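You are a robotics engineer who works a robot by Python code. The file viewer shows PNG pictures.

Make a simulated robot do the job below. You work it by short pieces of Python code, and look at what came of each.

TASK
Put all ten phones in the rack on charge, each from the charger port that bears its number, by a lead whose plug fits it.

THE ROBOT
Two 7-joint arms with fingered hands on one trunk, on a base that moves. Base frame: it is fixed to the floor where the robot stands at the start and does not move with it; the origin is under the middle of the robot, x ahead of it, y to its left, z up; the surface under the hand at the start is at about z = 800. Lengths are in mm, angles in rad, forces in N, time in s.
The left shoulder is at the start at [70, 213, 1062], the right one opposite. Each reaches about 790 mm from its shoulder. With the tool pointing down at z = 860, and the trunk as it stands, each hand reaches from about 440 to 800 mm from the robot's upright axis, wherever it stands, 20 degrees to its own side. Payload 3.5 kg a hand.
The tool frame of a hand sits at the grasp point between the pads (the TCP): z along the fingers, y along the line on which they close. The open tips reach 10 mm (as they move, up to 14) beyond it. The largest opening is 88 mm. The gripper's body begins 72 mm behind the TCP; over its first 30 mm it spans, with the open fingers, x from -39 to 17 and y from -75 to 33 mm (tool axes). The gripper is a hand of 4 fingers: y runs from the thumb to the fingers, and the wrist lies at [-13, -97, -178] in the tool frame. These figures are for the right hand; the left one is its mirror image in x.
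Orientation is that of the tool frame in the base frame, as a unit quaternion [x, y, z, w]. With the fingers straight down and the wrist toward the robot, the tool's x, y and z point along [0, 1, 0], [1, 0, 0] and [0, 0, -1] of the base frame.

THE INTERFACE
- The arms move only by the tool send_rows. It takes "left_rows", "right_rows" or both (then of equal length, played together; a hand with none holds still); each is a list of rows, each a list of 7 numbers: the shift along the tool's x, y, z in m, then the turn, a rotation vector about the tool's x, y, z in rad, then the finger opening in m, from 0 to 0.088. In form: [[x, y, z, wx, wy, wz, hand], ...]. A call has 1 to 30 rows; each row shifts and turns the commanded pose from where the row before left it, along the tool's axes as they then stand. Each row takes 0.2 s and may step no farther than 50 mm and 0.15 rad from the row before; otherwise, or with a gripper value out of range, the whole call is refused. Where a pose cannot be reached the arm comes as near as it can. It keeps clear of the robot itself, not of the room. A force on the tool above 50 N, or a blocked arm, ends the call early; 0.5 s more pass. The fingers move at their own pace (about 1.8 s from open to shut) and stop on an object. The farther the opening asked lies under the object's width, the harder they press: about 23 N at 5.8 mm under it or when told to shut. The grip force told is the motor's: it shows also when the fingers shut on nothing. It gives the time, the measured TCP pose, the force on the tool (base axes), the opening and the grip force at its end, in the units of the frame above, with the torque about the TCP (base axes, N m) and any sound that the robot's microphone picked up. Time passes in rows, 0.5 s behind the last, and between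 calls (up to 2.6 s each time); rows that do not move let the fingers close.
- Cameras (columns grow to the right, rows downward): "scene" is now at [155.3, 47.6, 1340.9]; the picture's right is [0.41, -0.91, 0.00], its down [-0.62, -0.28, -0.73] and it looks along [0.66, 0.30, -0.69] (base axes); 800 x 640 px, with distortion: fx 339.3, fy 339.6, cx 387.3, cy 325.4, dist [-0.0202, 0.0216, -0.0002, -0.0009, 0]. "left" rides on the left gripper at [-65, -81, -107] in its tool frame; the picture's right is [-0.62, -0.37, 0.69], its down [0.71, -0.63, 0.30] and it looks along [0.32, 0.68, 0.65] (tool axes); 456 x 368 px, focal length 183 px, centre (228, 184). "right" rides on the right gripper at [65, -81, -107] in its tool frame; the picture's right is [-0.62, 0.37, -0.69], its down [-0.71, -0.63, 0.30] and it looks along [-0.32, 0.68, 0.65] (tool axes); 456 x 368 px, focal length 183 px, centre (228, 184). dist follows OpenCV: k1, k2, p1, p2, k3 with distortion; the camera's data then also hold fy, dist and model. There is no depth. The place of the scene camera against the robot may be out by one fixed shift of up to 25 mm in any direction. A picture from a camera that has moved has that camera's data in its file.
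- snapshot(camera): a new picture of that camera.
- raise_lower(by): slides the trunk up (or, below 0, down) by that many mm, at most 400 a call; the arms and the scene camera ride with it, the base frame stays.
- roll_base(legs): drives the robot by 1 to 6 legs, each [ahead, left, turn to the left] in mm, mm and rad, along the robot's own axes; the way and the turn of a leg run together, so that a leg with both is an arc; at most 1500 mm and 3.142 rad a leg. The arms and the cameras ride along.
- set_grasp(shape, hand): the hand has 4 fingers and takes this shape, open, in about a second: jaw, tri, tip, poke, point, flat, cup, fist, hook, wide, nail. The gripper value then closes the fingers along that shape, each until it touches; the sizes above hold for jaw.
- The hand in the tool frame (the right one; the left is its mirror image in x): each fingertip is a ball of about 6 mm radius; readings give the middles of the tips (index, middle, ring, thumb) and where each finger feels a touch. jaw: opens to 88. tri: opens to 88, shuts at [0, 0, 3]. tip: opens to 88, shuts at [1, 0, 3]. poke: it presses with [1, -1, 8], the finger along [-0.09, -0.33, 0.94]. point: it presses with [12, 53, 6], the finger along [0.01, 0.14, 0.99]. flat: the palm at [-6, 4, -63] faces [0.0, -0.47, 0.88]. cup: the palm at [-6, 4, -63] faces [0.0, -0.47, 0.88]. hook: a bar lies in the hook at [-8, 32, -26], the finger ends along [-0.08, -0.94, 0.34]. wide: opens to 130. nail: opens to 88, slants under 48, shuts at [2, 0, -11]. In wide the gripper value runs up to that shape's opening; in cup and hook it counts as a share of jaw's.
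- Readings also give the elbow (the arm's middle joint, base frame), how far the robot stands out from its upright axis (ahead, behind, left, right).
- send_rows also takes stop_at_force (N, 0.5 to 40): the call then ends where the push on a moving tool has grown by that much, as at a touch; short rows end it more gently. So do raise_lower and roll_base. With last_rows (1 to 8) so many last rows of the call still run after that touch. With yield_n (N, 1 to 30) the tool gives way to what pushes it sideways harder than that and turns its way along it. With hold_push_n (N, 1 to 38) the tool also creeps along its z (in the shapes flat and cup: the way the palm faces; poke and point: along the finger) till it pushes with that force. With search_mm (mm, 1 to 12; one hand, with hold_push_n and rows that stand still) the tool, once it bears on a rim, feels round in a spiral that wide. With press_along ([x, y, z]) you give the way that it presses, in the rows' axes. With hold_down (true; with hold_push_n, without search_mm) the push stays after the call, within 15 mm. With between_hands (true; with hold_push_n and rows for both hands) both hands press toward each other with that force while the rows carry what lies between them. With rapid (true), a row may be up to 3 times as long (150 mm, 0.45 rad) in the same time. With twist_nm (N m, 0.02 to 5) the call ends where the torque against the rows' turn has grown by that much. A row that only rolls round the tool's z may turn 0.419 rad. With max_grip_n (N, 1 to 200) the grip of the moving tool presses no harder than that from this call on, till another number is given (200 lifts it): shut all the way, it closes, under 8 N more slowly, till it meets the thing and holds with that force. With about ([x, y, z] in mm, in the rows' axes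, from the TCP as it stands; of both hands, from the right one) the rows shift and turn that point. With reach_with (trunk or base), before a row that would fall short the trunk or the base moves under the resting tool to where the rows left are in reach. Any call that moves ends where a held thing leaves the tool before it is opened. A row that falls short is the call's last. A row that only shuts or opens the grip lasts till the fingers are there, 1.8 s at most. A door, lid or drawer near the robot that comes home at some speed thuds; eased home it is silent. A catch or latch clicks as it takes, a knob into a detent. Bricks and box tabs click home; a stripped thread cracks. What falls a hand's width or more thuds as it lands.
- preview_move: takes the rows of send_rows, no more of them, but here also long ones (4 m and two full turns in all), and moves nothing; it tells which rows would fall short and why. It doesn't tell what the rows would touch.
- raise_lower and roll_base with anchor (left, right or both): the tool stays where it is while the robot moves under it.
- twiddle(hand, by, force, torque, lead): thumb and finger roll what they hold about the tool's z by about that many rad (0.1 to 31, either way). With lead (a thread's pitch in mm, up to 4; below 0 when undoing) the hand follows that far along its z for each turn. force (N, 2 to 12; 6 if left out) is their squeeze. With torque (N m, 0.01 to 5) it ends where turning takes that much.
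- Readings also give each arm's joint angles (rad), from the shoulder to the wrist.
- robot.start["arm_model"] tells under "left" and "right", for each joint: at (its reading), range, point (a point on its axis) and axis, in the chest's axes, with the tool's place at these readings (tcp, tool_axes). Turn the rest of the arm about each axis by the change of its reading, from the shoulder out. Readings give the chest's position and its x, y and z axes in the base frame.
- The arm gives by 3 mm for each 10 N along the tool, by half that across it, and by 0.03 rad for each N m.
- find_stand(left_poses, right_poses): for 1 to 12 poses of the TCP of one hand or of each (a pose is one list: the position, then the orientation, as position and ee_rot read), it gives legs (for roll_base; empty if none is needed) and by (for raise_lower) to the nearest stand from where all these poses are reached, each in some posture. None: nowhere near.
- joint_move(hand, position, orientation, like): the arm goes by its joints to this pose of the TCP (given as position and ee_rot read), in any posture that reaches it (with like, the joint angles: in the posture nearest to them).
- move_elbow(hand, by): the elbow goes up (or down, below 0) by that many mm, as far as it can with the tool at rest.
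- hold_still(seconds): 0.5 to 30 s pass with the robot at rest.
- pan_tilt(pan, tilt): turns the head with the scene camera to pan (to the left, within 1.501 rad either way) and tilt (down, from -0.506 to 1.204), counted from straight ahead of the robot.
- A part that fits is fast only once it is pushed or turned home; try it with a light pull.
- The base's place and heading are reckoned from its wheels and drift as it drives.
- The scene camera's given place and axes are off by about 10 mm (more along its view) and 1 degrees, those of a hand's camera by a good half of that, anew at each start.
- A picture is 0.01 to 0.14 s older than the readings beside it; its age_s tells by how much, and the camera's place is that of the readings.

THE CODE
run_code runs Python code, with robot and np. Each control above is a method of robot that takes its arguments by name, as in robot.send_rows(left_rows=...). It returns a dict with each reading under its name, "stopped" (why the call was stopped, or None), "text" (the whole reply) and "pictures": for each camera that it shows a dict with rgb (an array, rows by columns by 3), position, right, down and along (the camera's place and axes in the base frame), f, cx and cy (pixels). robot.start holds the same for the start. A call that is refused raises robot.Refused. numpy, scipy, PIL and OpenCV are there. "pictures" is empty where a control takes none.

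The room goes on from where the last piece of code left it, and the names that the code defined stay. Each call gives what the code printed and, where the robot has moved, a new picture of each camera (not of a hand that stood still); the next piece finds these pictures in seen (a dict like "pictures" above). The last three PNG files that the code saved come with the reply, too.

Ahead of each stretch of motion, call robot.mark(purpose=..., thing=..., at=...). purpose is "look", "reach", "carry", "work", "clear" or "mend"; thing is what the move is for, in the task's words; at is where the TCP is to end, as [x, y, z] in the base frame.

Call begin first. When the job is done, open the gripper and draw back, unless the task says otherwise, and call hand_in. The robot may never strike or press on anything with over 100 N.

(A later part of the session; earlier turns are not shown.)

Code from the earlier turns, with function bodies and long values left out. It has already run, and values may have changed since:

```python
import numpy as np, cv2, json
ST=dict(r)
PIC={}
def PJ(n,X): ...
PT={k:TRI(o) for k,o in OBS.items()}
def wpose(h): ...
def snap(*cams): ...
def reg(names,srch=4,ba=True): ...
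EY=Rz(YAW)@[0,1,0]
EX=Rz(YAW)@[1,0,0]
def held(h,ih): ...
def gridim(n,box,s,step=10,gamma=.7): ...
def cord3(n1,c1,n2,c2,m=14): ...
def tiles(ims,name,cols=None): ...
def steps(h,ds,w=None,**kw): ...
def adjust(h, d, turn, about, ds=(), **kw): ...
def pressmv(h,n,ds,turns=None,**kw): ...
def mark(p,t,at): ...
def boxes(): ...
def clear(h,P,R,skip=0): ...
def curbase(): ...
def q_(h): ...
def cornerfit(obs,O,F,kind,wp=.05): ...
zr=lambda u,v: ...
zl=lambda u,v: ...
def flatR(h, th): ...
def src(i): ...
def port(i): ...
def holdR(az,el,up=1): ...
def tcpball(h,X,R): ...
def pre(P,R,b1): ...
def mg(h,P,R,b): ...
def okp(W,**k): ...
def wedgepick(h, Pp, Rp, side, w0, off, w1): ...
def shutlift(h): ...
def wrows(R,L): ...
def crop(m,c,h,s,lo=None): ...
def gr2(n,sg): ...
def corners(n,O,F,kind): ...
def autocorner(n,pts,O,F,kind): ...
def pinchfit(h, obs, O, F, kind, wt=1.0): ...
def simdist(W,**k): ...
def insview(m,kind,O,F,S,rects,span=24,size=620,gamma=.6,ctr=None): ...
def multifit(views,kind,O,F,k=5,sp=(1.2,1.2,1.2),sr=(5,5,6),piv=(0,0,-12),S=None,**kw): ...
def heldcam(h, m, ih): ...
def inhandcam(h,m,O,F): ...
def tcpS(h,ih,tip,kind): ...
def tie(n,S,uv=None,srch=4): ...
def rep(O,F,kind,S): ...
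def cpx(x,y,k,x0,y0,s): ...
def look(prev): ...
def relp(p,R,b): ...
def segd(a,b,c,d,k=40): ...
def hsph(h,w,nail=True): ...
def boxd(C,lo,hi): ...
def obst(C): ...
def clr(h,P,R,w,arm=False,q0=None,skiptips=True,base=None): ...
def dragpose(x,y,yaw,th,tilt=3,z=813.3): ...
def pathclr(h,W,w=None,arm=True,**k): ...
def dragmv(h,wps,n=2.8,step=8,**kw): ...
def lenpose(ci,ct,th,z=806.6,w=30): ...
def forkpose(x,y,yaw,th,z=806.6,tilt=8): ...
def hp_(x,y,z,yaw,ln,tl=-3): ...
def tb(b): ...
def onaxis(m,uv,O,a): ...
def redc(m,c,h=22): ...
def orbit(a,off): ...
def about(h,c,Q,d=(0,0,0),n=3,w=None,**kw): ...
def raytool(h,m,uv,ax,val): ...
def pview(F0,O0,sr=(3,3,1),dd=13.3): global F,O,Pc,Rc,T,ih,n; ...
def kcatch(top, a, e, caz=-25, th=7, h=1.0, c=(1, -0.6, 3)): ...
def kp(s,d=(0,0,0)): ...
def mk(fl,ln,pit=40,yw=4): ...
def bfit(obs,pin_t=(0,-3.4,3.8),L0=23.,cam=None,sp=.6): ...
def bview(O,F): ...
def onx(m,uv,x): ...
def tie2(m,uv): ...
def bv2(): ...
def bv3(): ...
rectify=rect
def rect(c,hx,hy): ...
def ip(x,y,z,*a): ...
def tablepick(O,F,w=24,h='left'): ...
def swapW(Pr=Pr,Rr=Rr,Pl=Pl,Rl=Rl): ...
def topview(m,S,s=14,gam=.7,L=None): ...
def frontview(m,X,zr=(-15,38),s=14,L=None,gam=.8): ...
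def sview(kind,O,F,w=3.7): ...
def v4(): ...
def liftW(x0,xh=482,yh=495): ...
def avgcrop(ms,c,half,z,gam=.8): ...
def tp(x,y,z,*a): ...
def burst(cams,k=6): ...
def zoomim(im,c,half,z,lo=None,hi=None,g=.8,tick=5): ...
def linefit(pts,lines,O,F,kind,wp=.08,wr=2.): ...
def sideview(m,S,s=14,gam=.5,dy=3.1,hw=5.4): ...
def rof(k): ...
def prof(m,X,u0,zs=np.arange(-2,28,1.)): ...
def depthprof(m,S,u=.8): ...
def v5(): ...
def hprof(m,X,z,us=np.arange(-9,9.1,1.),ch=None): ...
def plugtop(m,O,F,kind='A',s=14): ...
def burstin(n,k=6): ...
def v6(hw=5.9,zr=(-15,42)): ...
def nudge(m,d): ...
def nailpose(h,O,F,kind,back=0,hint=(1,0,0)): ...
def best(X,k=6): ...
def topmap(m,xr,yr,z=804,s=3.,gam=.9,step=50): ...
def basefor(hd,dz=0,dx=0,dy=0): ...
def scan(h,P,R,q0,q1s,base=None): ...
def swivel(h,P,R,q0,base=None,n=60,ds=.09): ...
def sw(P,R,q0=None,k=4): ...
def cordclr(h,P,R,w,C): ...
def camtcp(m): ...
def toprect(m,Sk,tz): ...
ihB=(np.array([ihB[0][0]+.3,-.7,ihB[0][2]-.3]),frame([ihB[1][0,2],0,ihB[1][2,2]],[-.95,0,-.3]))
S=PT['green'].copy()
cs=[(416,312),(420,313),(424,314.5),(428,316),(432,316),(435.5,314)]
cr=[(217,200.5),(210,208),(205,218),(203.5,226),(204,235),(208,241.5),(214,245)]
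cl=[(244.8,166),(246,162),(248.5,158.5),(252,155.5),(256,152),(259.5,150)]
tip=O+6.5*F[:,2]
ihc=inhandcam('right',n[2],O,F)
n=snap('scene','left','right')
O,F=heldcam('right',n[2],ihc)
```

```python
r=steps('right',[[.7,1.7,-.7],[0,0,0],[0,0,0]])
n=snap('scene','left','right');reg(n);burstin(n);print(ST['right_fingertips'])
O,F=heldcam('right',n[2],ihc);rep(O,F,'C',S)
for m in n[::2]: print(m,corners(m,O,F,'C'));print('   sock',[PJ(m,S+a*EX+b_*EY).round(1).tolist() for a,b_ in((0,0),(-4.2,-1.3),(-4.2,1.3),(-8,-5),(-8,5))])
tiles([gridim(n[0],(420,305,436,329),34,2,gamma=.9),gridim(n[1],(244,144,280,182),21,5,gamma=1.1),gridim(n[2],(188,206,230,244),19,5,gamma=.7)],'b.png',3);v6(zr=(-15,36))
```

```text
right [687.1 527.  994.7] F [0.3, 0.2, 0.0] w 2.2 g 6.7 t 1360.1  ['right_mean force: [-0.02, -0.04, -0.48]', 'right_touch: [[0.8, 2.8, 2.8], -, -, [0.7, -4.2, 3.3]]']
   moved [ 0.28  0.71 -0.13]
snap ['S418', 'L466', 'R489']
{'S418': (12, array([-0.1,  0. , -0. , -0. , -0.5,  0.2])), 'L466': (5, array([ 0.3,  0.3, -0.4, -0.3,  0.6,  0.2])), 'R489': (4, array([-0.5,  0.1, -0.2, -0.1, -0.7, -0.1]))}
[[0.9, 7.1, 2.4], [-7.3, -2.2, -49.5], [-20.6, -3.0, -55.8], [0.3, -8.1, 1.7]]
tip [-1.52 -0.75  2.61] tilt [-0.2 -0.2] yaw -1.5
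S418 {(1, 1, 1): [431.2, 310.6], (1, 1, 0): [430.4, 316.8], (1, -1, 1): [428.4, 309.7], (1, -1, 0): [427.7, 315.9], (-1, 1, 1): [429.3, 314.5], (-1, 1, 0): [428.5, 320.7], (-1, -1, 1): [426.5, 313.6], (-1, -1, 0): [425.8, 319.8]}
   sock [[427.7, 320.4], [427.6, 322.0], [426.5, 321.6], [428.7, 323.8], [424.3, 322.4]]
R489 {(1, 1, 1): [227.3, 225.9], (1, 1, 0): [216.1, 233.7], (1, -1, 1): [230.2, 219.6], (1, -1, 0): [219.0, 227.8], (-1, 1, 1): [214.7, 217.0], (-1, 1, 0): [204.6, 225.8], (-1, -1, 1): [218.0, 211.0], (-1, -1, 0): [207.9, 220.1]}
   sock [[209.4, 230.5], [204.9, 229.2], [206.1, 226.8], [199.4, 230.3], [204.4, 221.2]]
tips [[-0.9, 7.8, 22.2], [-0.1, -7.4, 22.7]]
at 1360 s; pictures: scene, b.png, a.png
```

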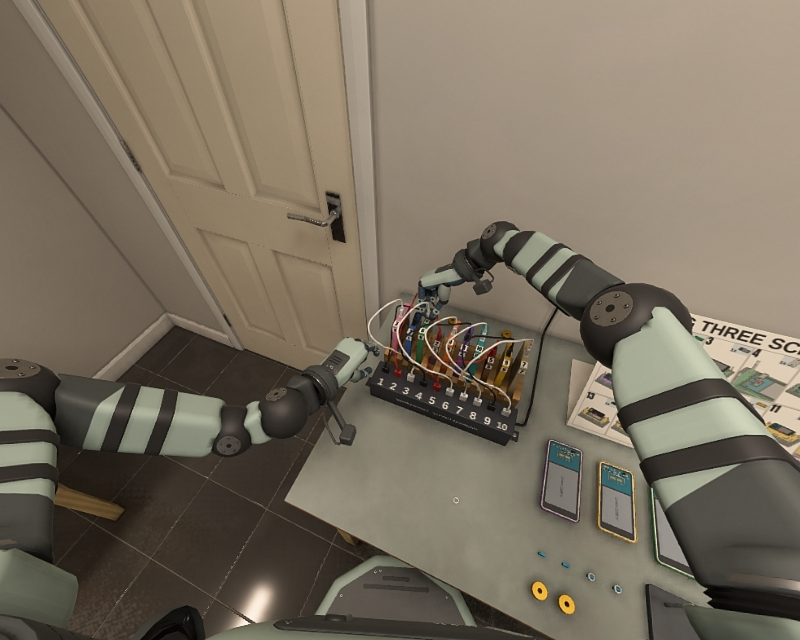

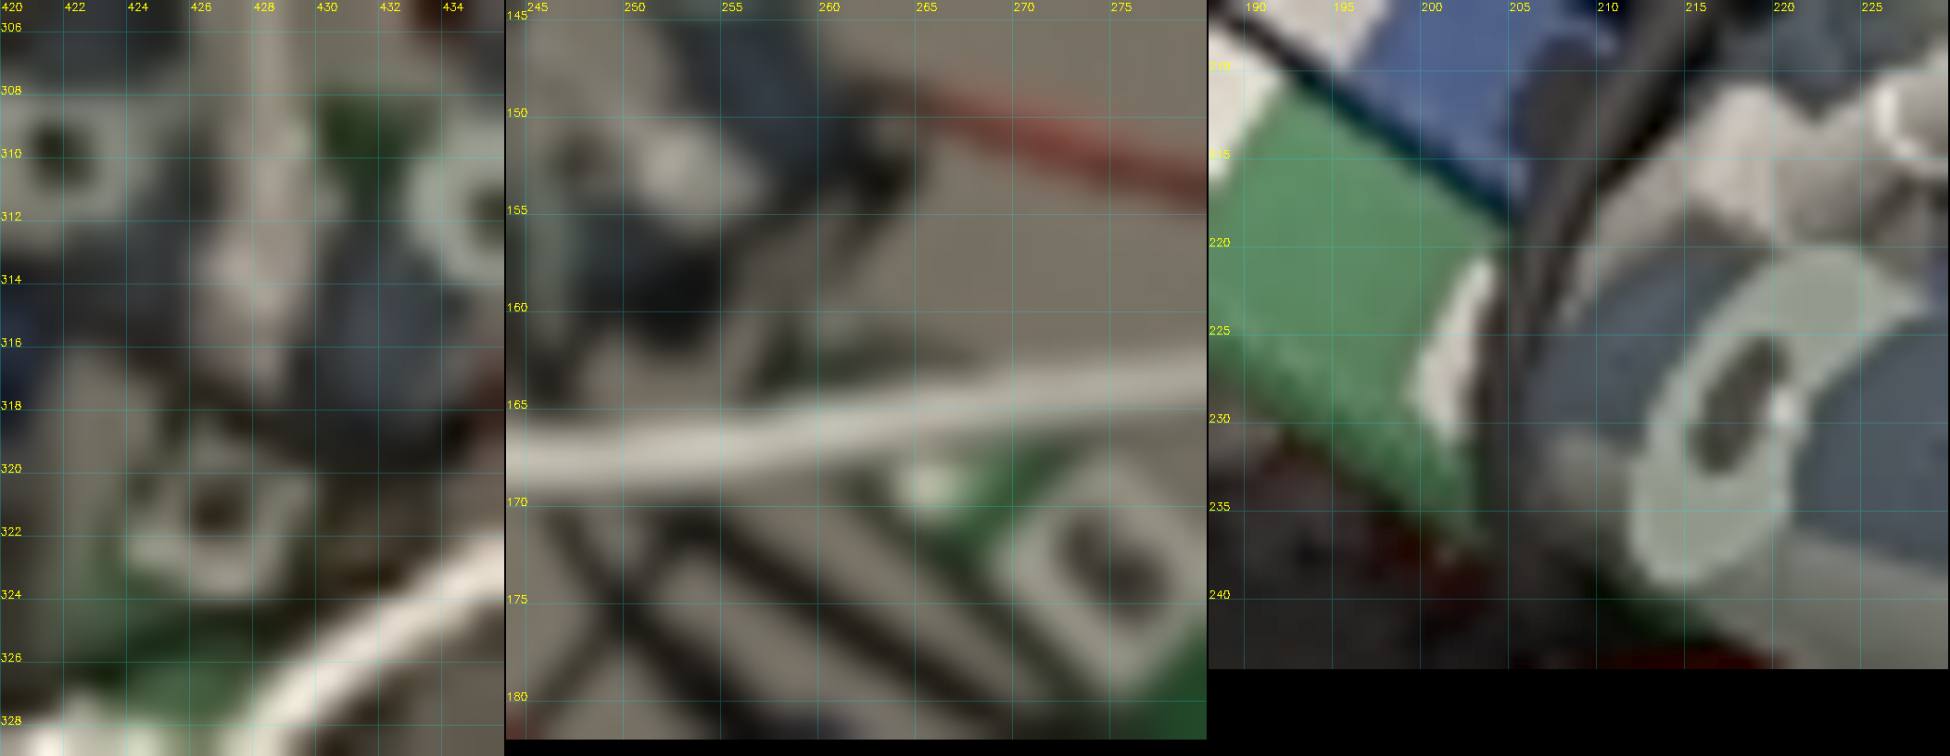

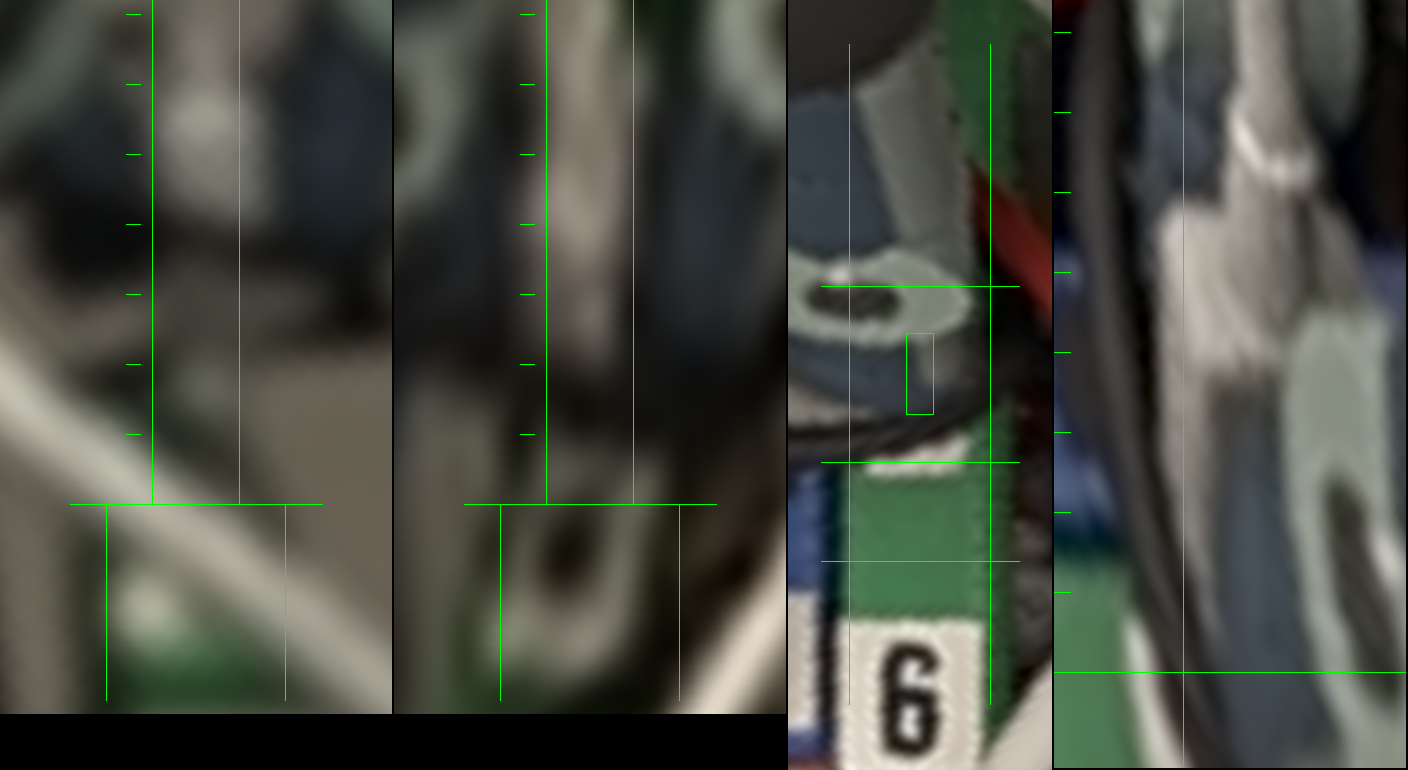

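```python
r=steps('right',[[.3,1.1,-.6],[0,0,0],[0,0,0]])
n=snap('scene','left','right');reg(n);burstin(n);print(ST['right_fingertips'])
O,F=heldcam('right',n[2],ihc);rep(O,F,'C',S)
for m in n[::2]: print(m,corners(m,O,F,'C'));print('   sock',[PJ(m,S+a*EX+b_*EY).round(1).tolist() for a,b_ in((0,0),(-4.2,-1.3),(-4.2,1.3),(-8,-5),(-8,5))])
tiles([gridim(n[0],(420,305,436,329),34,2,gamma=.9),gridim(n[2],(188,206,230,244),19,5,gamma=.7)],'b.png',3);v6(zr=(-15,36))
```

```text
right [686.8 528.2 992. ] F [-0.4, 0.0, -0.1] w 2.2 g 7.1 t 1360.8  ['right_mean force: [-0.3, -0.01, -0.31]', 'right_touch: [[0.9, 2.9, 2.7], -, -, [0.6, -4.1, 3.1]]']
   moved [ 0.02  0.85 -2.51]
snap ['S419', 'L467', 'R490']
{'S419': (12, array([-0.1,  0. , -0. , -0. , -0.6,  0.2])), 'L467': (5, array([ 0.3,  0.3, -0.4, -0.3,  0.6,  0.3])), 'R490': (4, array([-0.2, -0.1, -0.6, -0. , -0.6,  0.2]))}
[[0.9, 7.1, 2.4], [-7.3, -2.2, -49.5], [-20.6, -3.0, -55.8], [0.3, -8.1, 1.7]]
tip [-1.67  0.16  0.83] tilt [-0.1 -0.1] yaw -1.4
S419 {(1, 1, 1): [430.7, 311.1], (1, 1, 0): [429.9, 317.3], (1, -1, 1): [428.0, 310.2], (1, -1, 0): [427.2, 316.4], (-1, 1, 1): [428.8, 315.0], (-1, 1, 0): [428.1, 321.1], (-1, -1, 1): [426.0, 314.1], (-1, -1, 0): [425.3, 320.2]}
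   sock [[427.7, 320.4], [427.6, 322.0], [426.5, 321.6], [428.7, 323.8], [424.3, 322.4]]
R490 {(1, 1, 1): [227.3, 225.9], (1, 1, 0): [216.1, 233.7], (1, -1, 1): [230.2, 219.6], (1, -1, 0): [219.0, 227.8], (-1, 1, 1): [214.7, 217.0], (-1, 1, 0): [204.6, 225.8], (-1, -1, 1): [218.0, 211.0], (-1, -1, 0): [207.9, 220.1]}
   sock [[209.9, 230.8], [205.3, 229.5], [206.6, 227.0], [199.8, 230.6], [204.8, 221.3]]
tips [[-1.1, 8.7, 19.9], [-0.3, -6.5, 20.4]]
at 1361 s; pictures: scene, b.png, a.png
```

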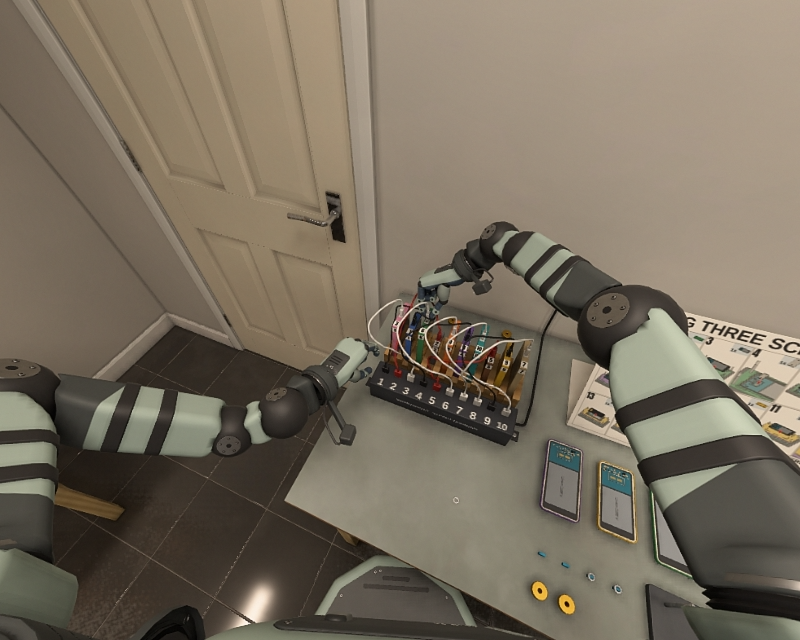

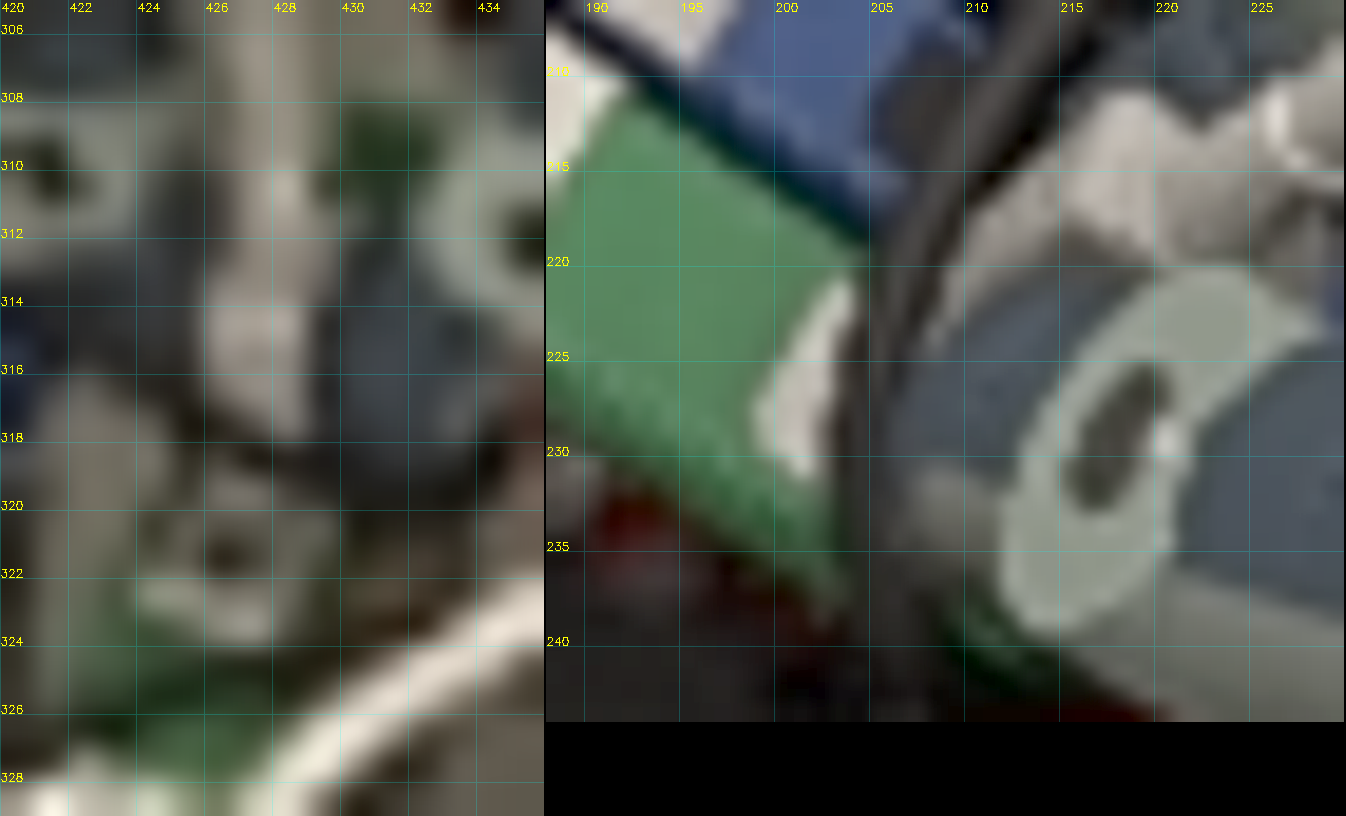

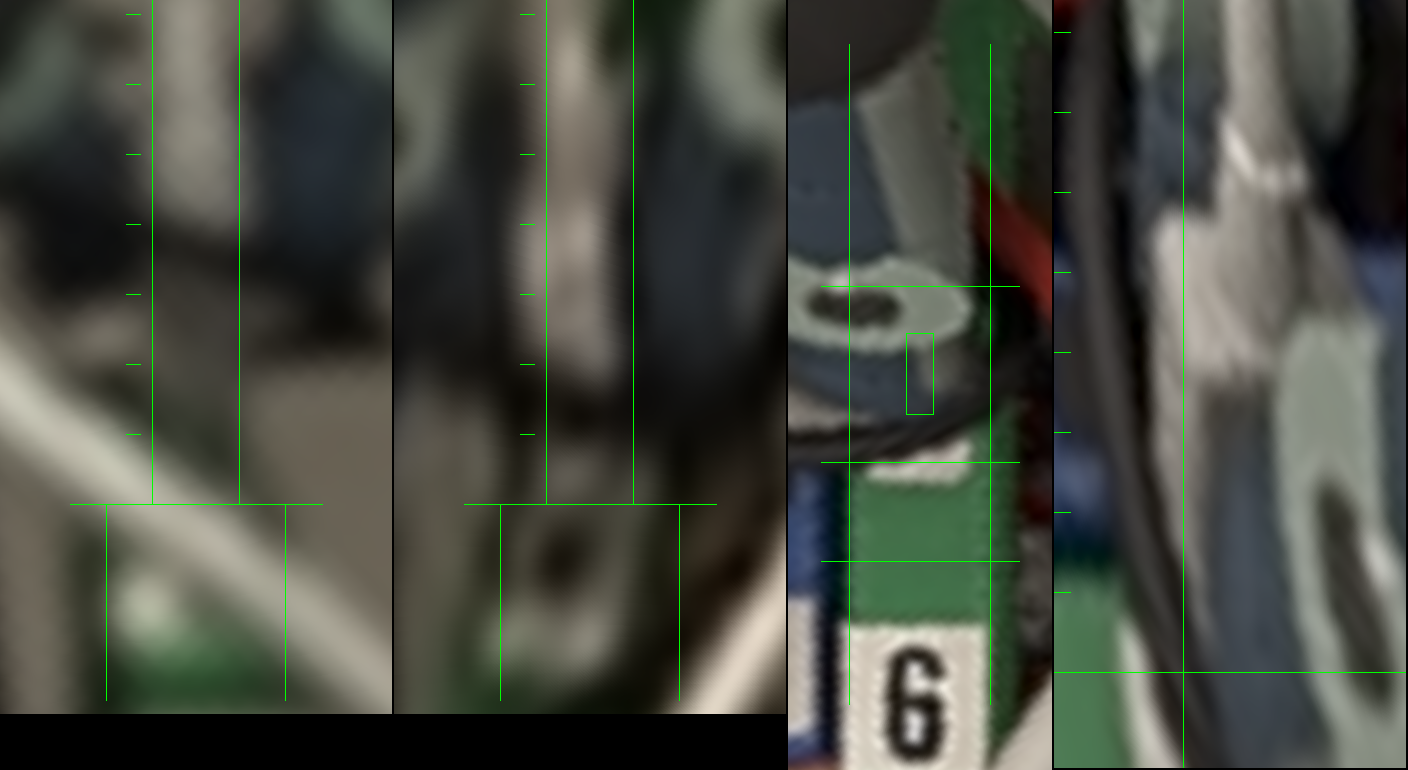

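```python
r=steps('right',[[.1,.3,-.6]]+[[0,0,-1.0]]*4,stop_at_force=2.5)
n=snap('scene','left','right');reg(n);burstin(n);print(ST['right_fingertips'])
O,F=heldcam('right',n[2],ihc);rep(O,F,'C',S)
for m in n[::2]: print(m,corners(m,O,F,'C'))
tiles([gridim(n[0],(420,305,436,329),34,2,gamma=.9),gridim(n[2],(188,206,230,244),19,5,gamma=.7)],'b.png',3);v6(zr=(-15,36))
```

```text
right [685.6 527.8 990.3] F [0.0, -0.8, 0.6] w 2.2 g 6.9 t 1362.6 stopped in row 5 (right hand): the force on the tool changed by as muc ['right_touch: [[1.2, 3.4, 2.8], -, -, [0.8, -3.8, 3.4]]']
   moved [-0.99 -0.45 -1.92]
snap ['S420', 'L468', 'R491']
{'S420': (12, array([-0.1, -0. ,  0. ,  0.1, -0.6,  0.2])), 'L468': (5, array([ 0.4,  0.3, -0.4, -0.3,  0.7,  0.2])), 'R491': (4, array([ 0.2,  0.4, -0.4, -0.5,  0. , -0.1]))}
[[0.9, 7.1, 2.4], [-7.3, -2.2, -49.5], [-20.6, -3.0, -55.8], [0.3, -8.1, 1.7]]
tip [-1.81  0.15 -1.08] tilt [-0.1 -0.1] yaw -1.4
S420 {(1, 1, 1): [430.6, 311.8], (1, 1, 0): [429.8, 317.8], (1, -1, 1): [427.8, 310.9], (1, -1, 0): [427.1, 317.0], (-1, 1, 1): [428.7, 315.6], (-1, 1, 0): [428.0, 321.7], (-1, -1, 1): [425.9, 314.7], (-1, -1, 0): [425.2, 320.8]}
R491 {(1, 1, 1): [227.3, 225.9], (1, 1, 0): [216.1, 233.7], (1, -1, 1): [230.2, 219.6], (1, -1, 0): [219.0, 227.8], (-1, 1, 1): [214.7, 217.0], (-1, 1, 0): [204.6, 225.8], (-1, -1, 1): [218.0, 211.0], (-1, -1, 0): [207.9, 220.1]}
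tips [[-2.0, 8.7, 18.2], [-1.2, -6.5, 18.7]]
at 1363 s; pictures: scene, b.png, a.png
```

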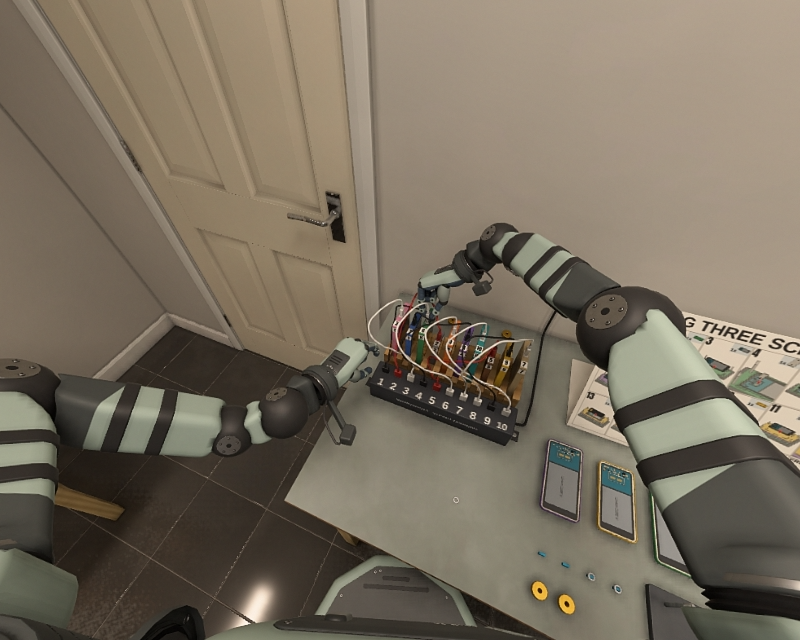

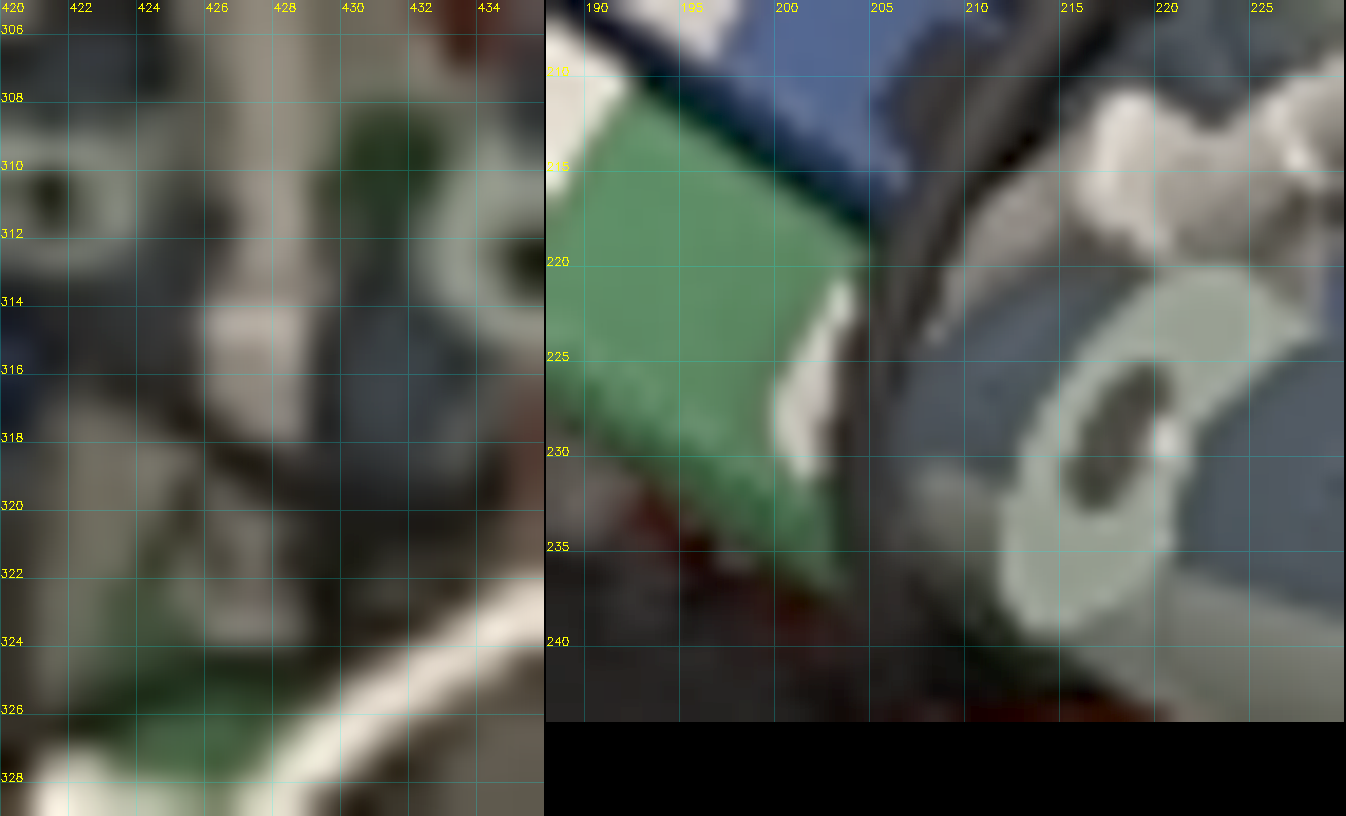

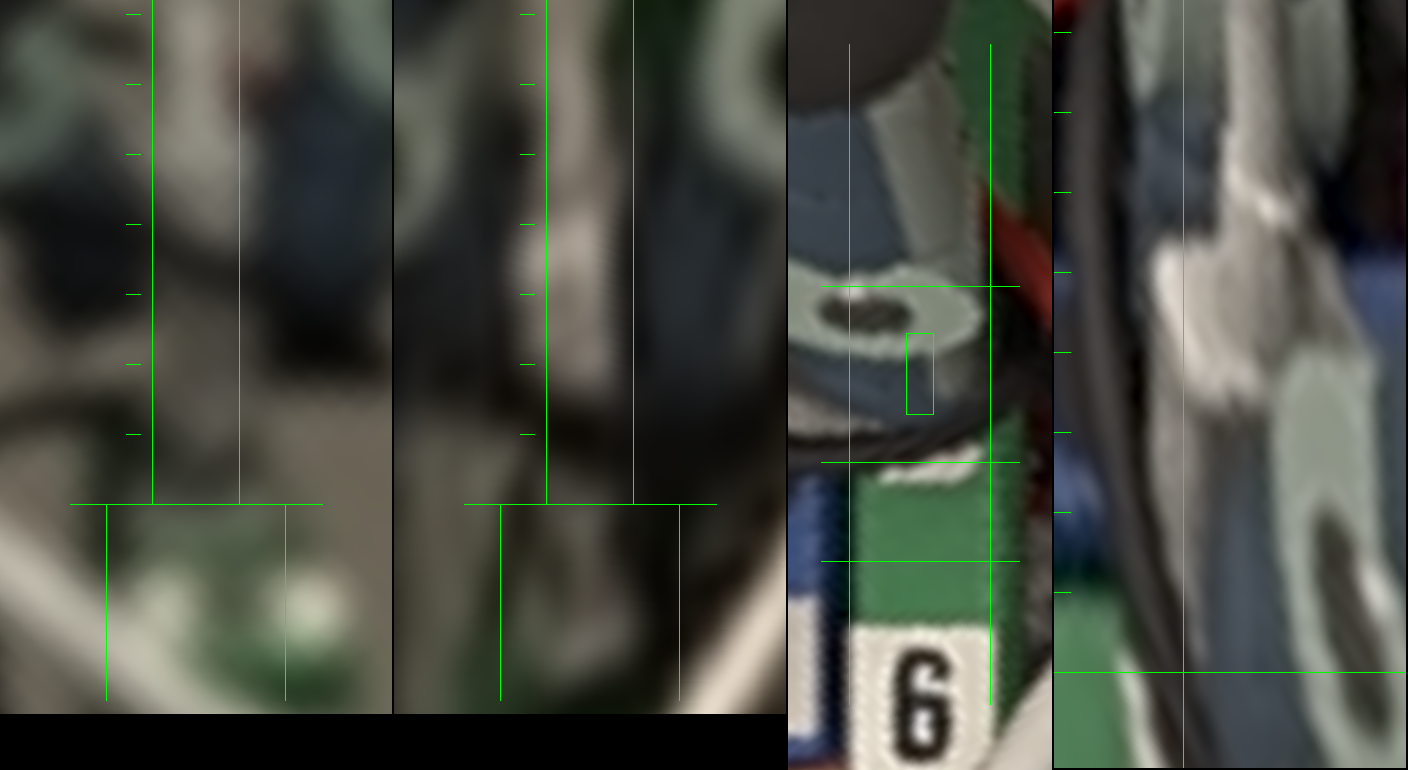

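```python
r=pressmv('right',6,[[0,0,0]]*6,max_grip_n=9)
n=snap('scene','left','right');reg(n);burstin(n);print(ST['right_fingertips'])
O,F=heldcam('right',n[2],ihc);rep(O,F,'C',S)
tiles([gridim(n[0],(420,305,436,329),34,2,gamma=.9),gridim(n[2],(188,206,230,244),19,5,gamma=.7)],'b.png',3);v6(zr=(-15,36))
```

```text
right [686.  527.9 989.1] F [1.3, 0.0, 6.3] w 2.0 g 8.8 t 1363.9  ['right_mean force: [0.36, 0.2, 4.63]', 'right_touch: [[1.0, 4.0, 3.6], -, -, [1.0, -2.6, 2.6]]']
   moved [ 0.28 -0.36 -1.38]
snap ['S421', 'L469', 'R492']
{'S421': (13, array([-0.1, -0. ,  0. ,  0.1, -0.5,  0.3])), 'L469': (5, array([ 0.3,  0.3, -0.5, -0.4,  0.8,  0.3])), 'R492': (4, array([ 0.5, -0.1,  0. ,  0.2,  0.5, -0.1]))}
[[0.2, 6.8, 3.7], [-7.3, -2.2, -49.5], [-20.6, -3.0, -55.8], [0.4, -7.5, 2.0]]
tip [-1.44  0.69 -2.34] tilt [-0. -0.] yaw -1.5
tips [[-1.3, 8.1, 15.3], [-1.1, -6.2, 17.0]]
at 1364 s; pictures: scene, b.png, a.png
```

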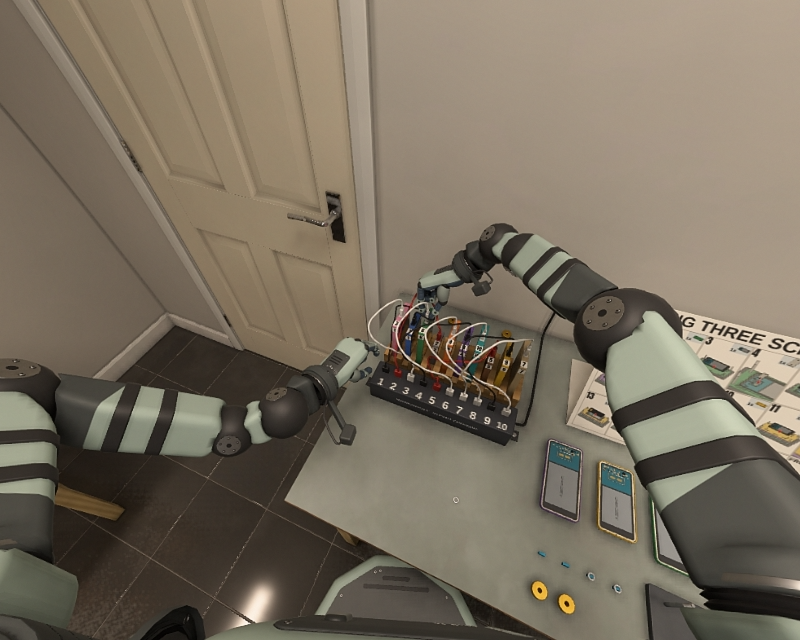

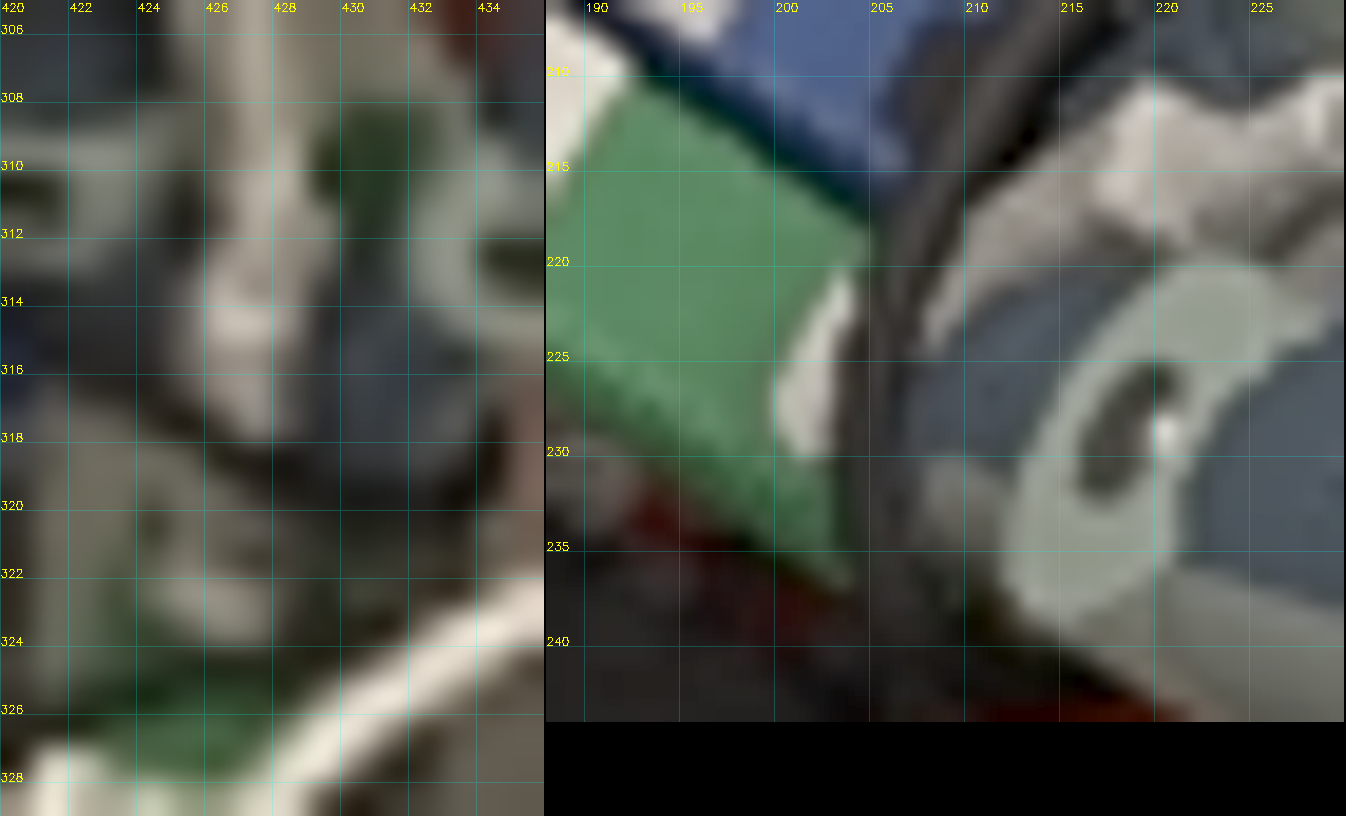

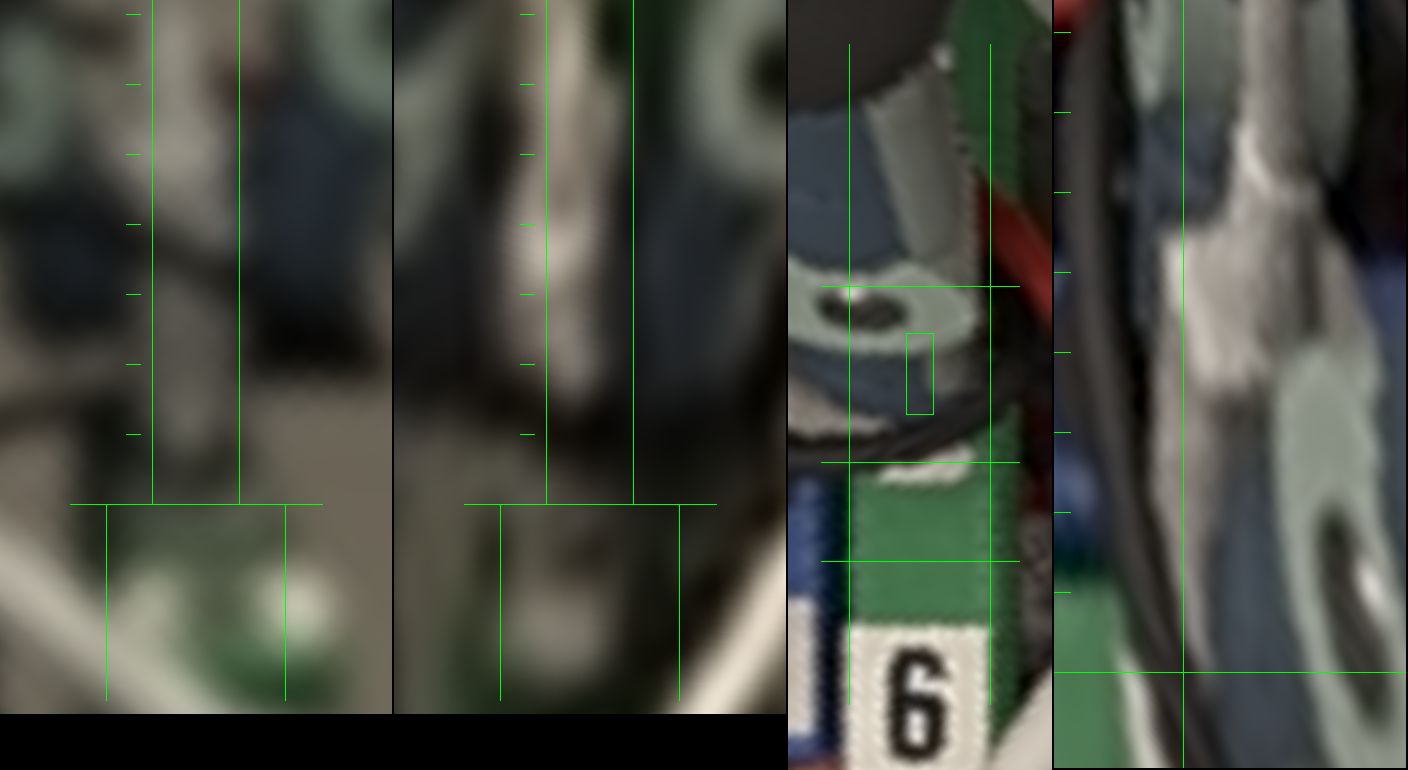

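```python
Sb=PT['beige']
print([(m,PIC[m]['st']['right_contact_force'],PIC[m]['st']['right_grip_force'],(PIC[m]['hands']['right'][0]-Sb).round(1)) for m in['L%d'%i for i in range(422,428)]])
tiles([frontview('L%d'%i,Sb,(-12,36),gam=1.0) for i in range(422,428)]+[frontview('L%d'%i,S,(-12,36),gam=1.0) for i in range(464,470)],'a.png',6)
def side(m,X): return rectify(m,X+3.1*EY,EX,[0,0,1],(-16,8),(-8,36),s=14,gam=.8,lines=[((-5.9,-8),(-5.9,42)),((-16,0),(8,0))]+[((-16,z),(-15,z)) for z in range(5,42,5)])
tiles([side('R%d'%i,Sb) for i in range(442,448)]+[side('R%d'%i,S) for i in range(487,493)],'b.png',6)
```

```text
[('L422', [-0.8, -0.5, 0.0], 7.0, array([ 2.3,  0.5, 33. ])), ('L423', [1.7, -0.2, 0.2], 7.1, array([ 2.4,  0.2, 23.3])), ('L424', [0.4, 0.3, 5.5], 10.0, array([ 4.5,  1.2, 19.4])), ('L425', [0.2, 0.1, 9.4], 16.0, array([ 2.6,  0.9, 17. ])), ('L426', [-1.0, -0.8, 14.5], 20.7, array([ 4.2,  0.5, 12.3])), ('L427', [-0.1, 0.4, -1.5], 14.5, array([ 3.1, -0.3, 16.5]))]
at 1364 s; pictures: a.png, b.png
```

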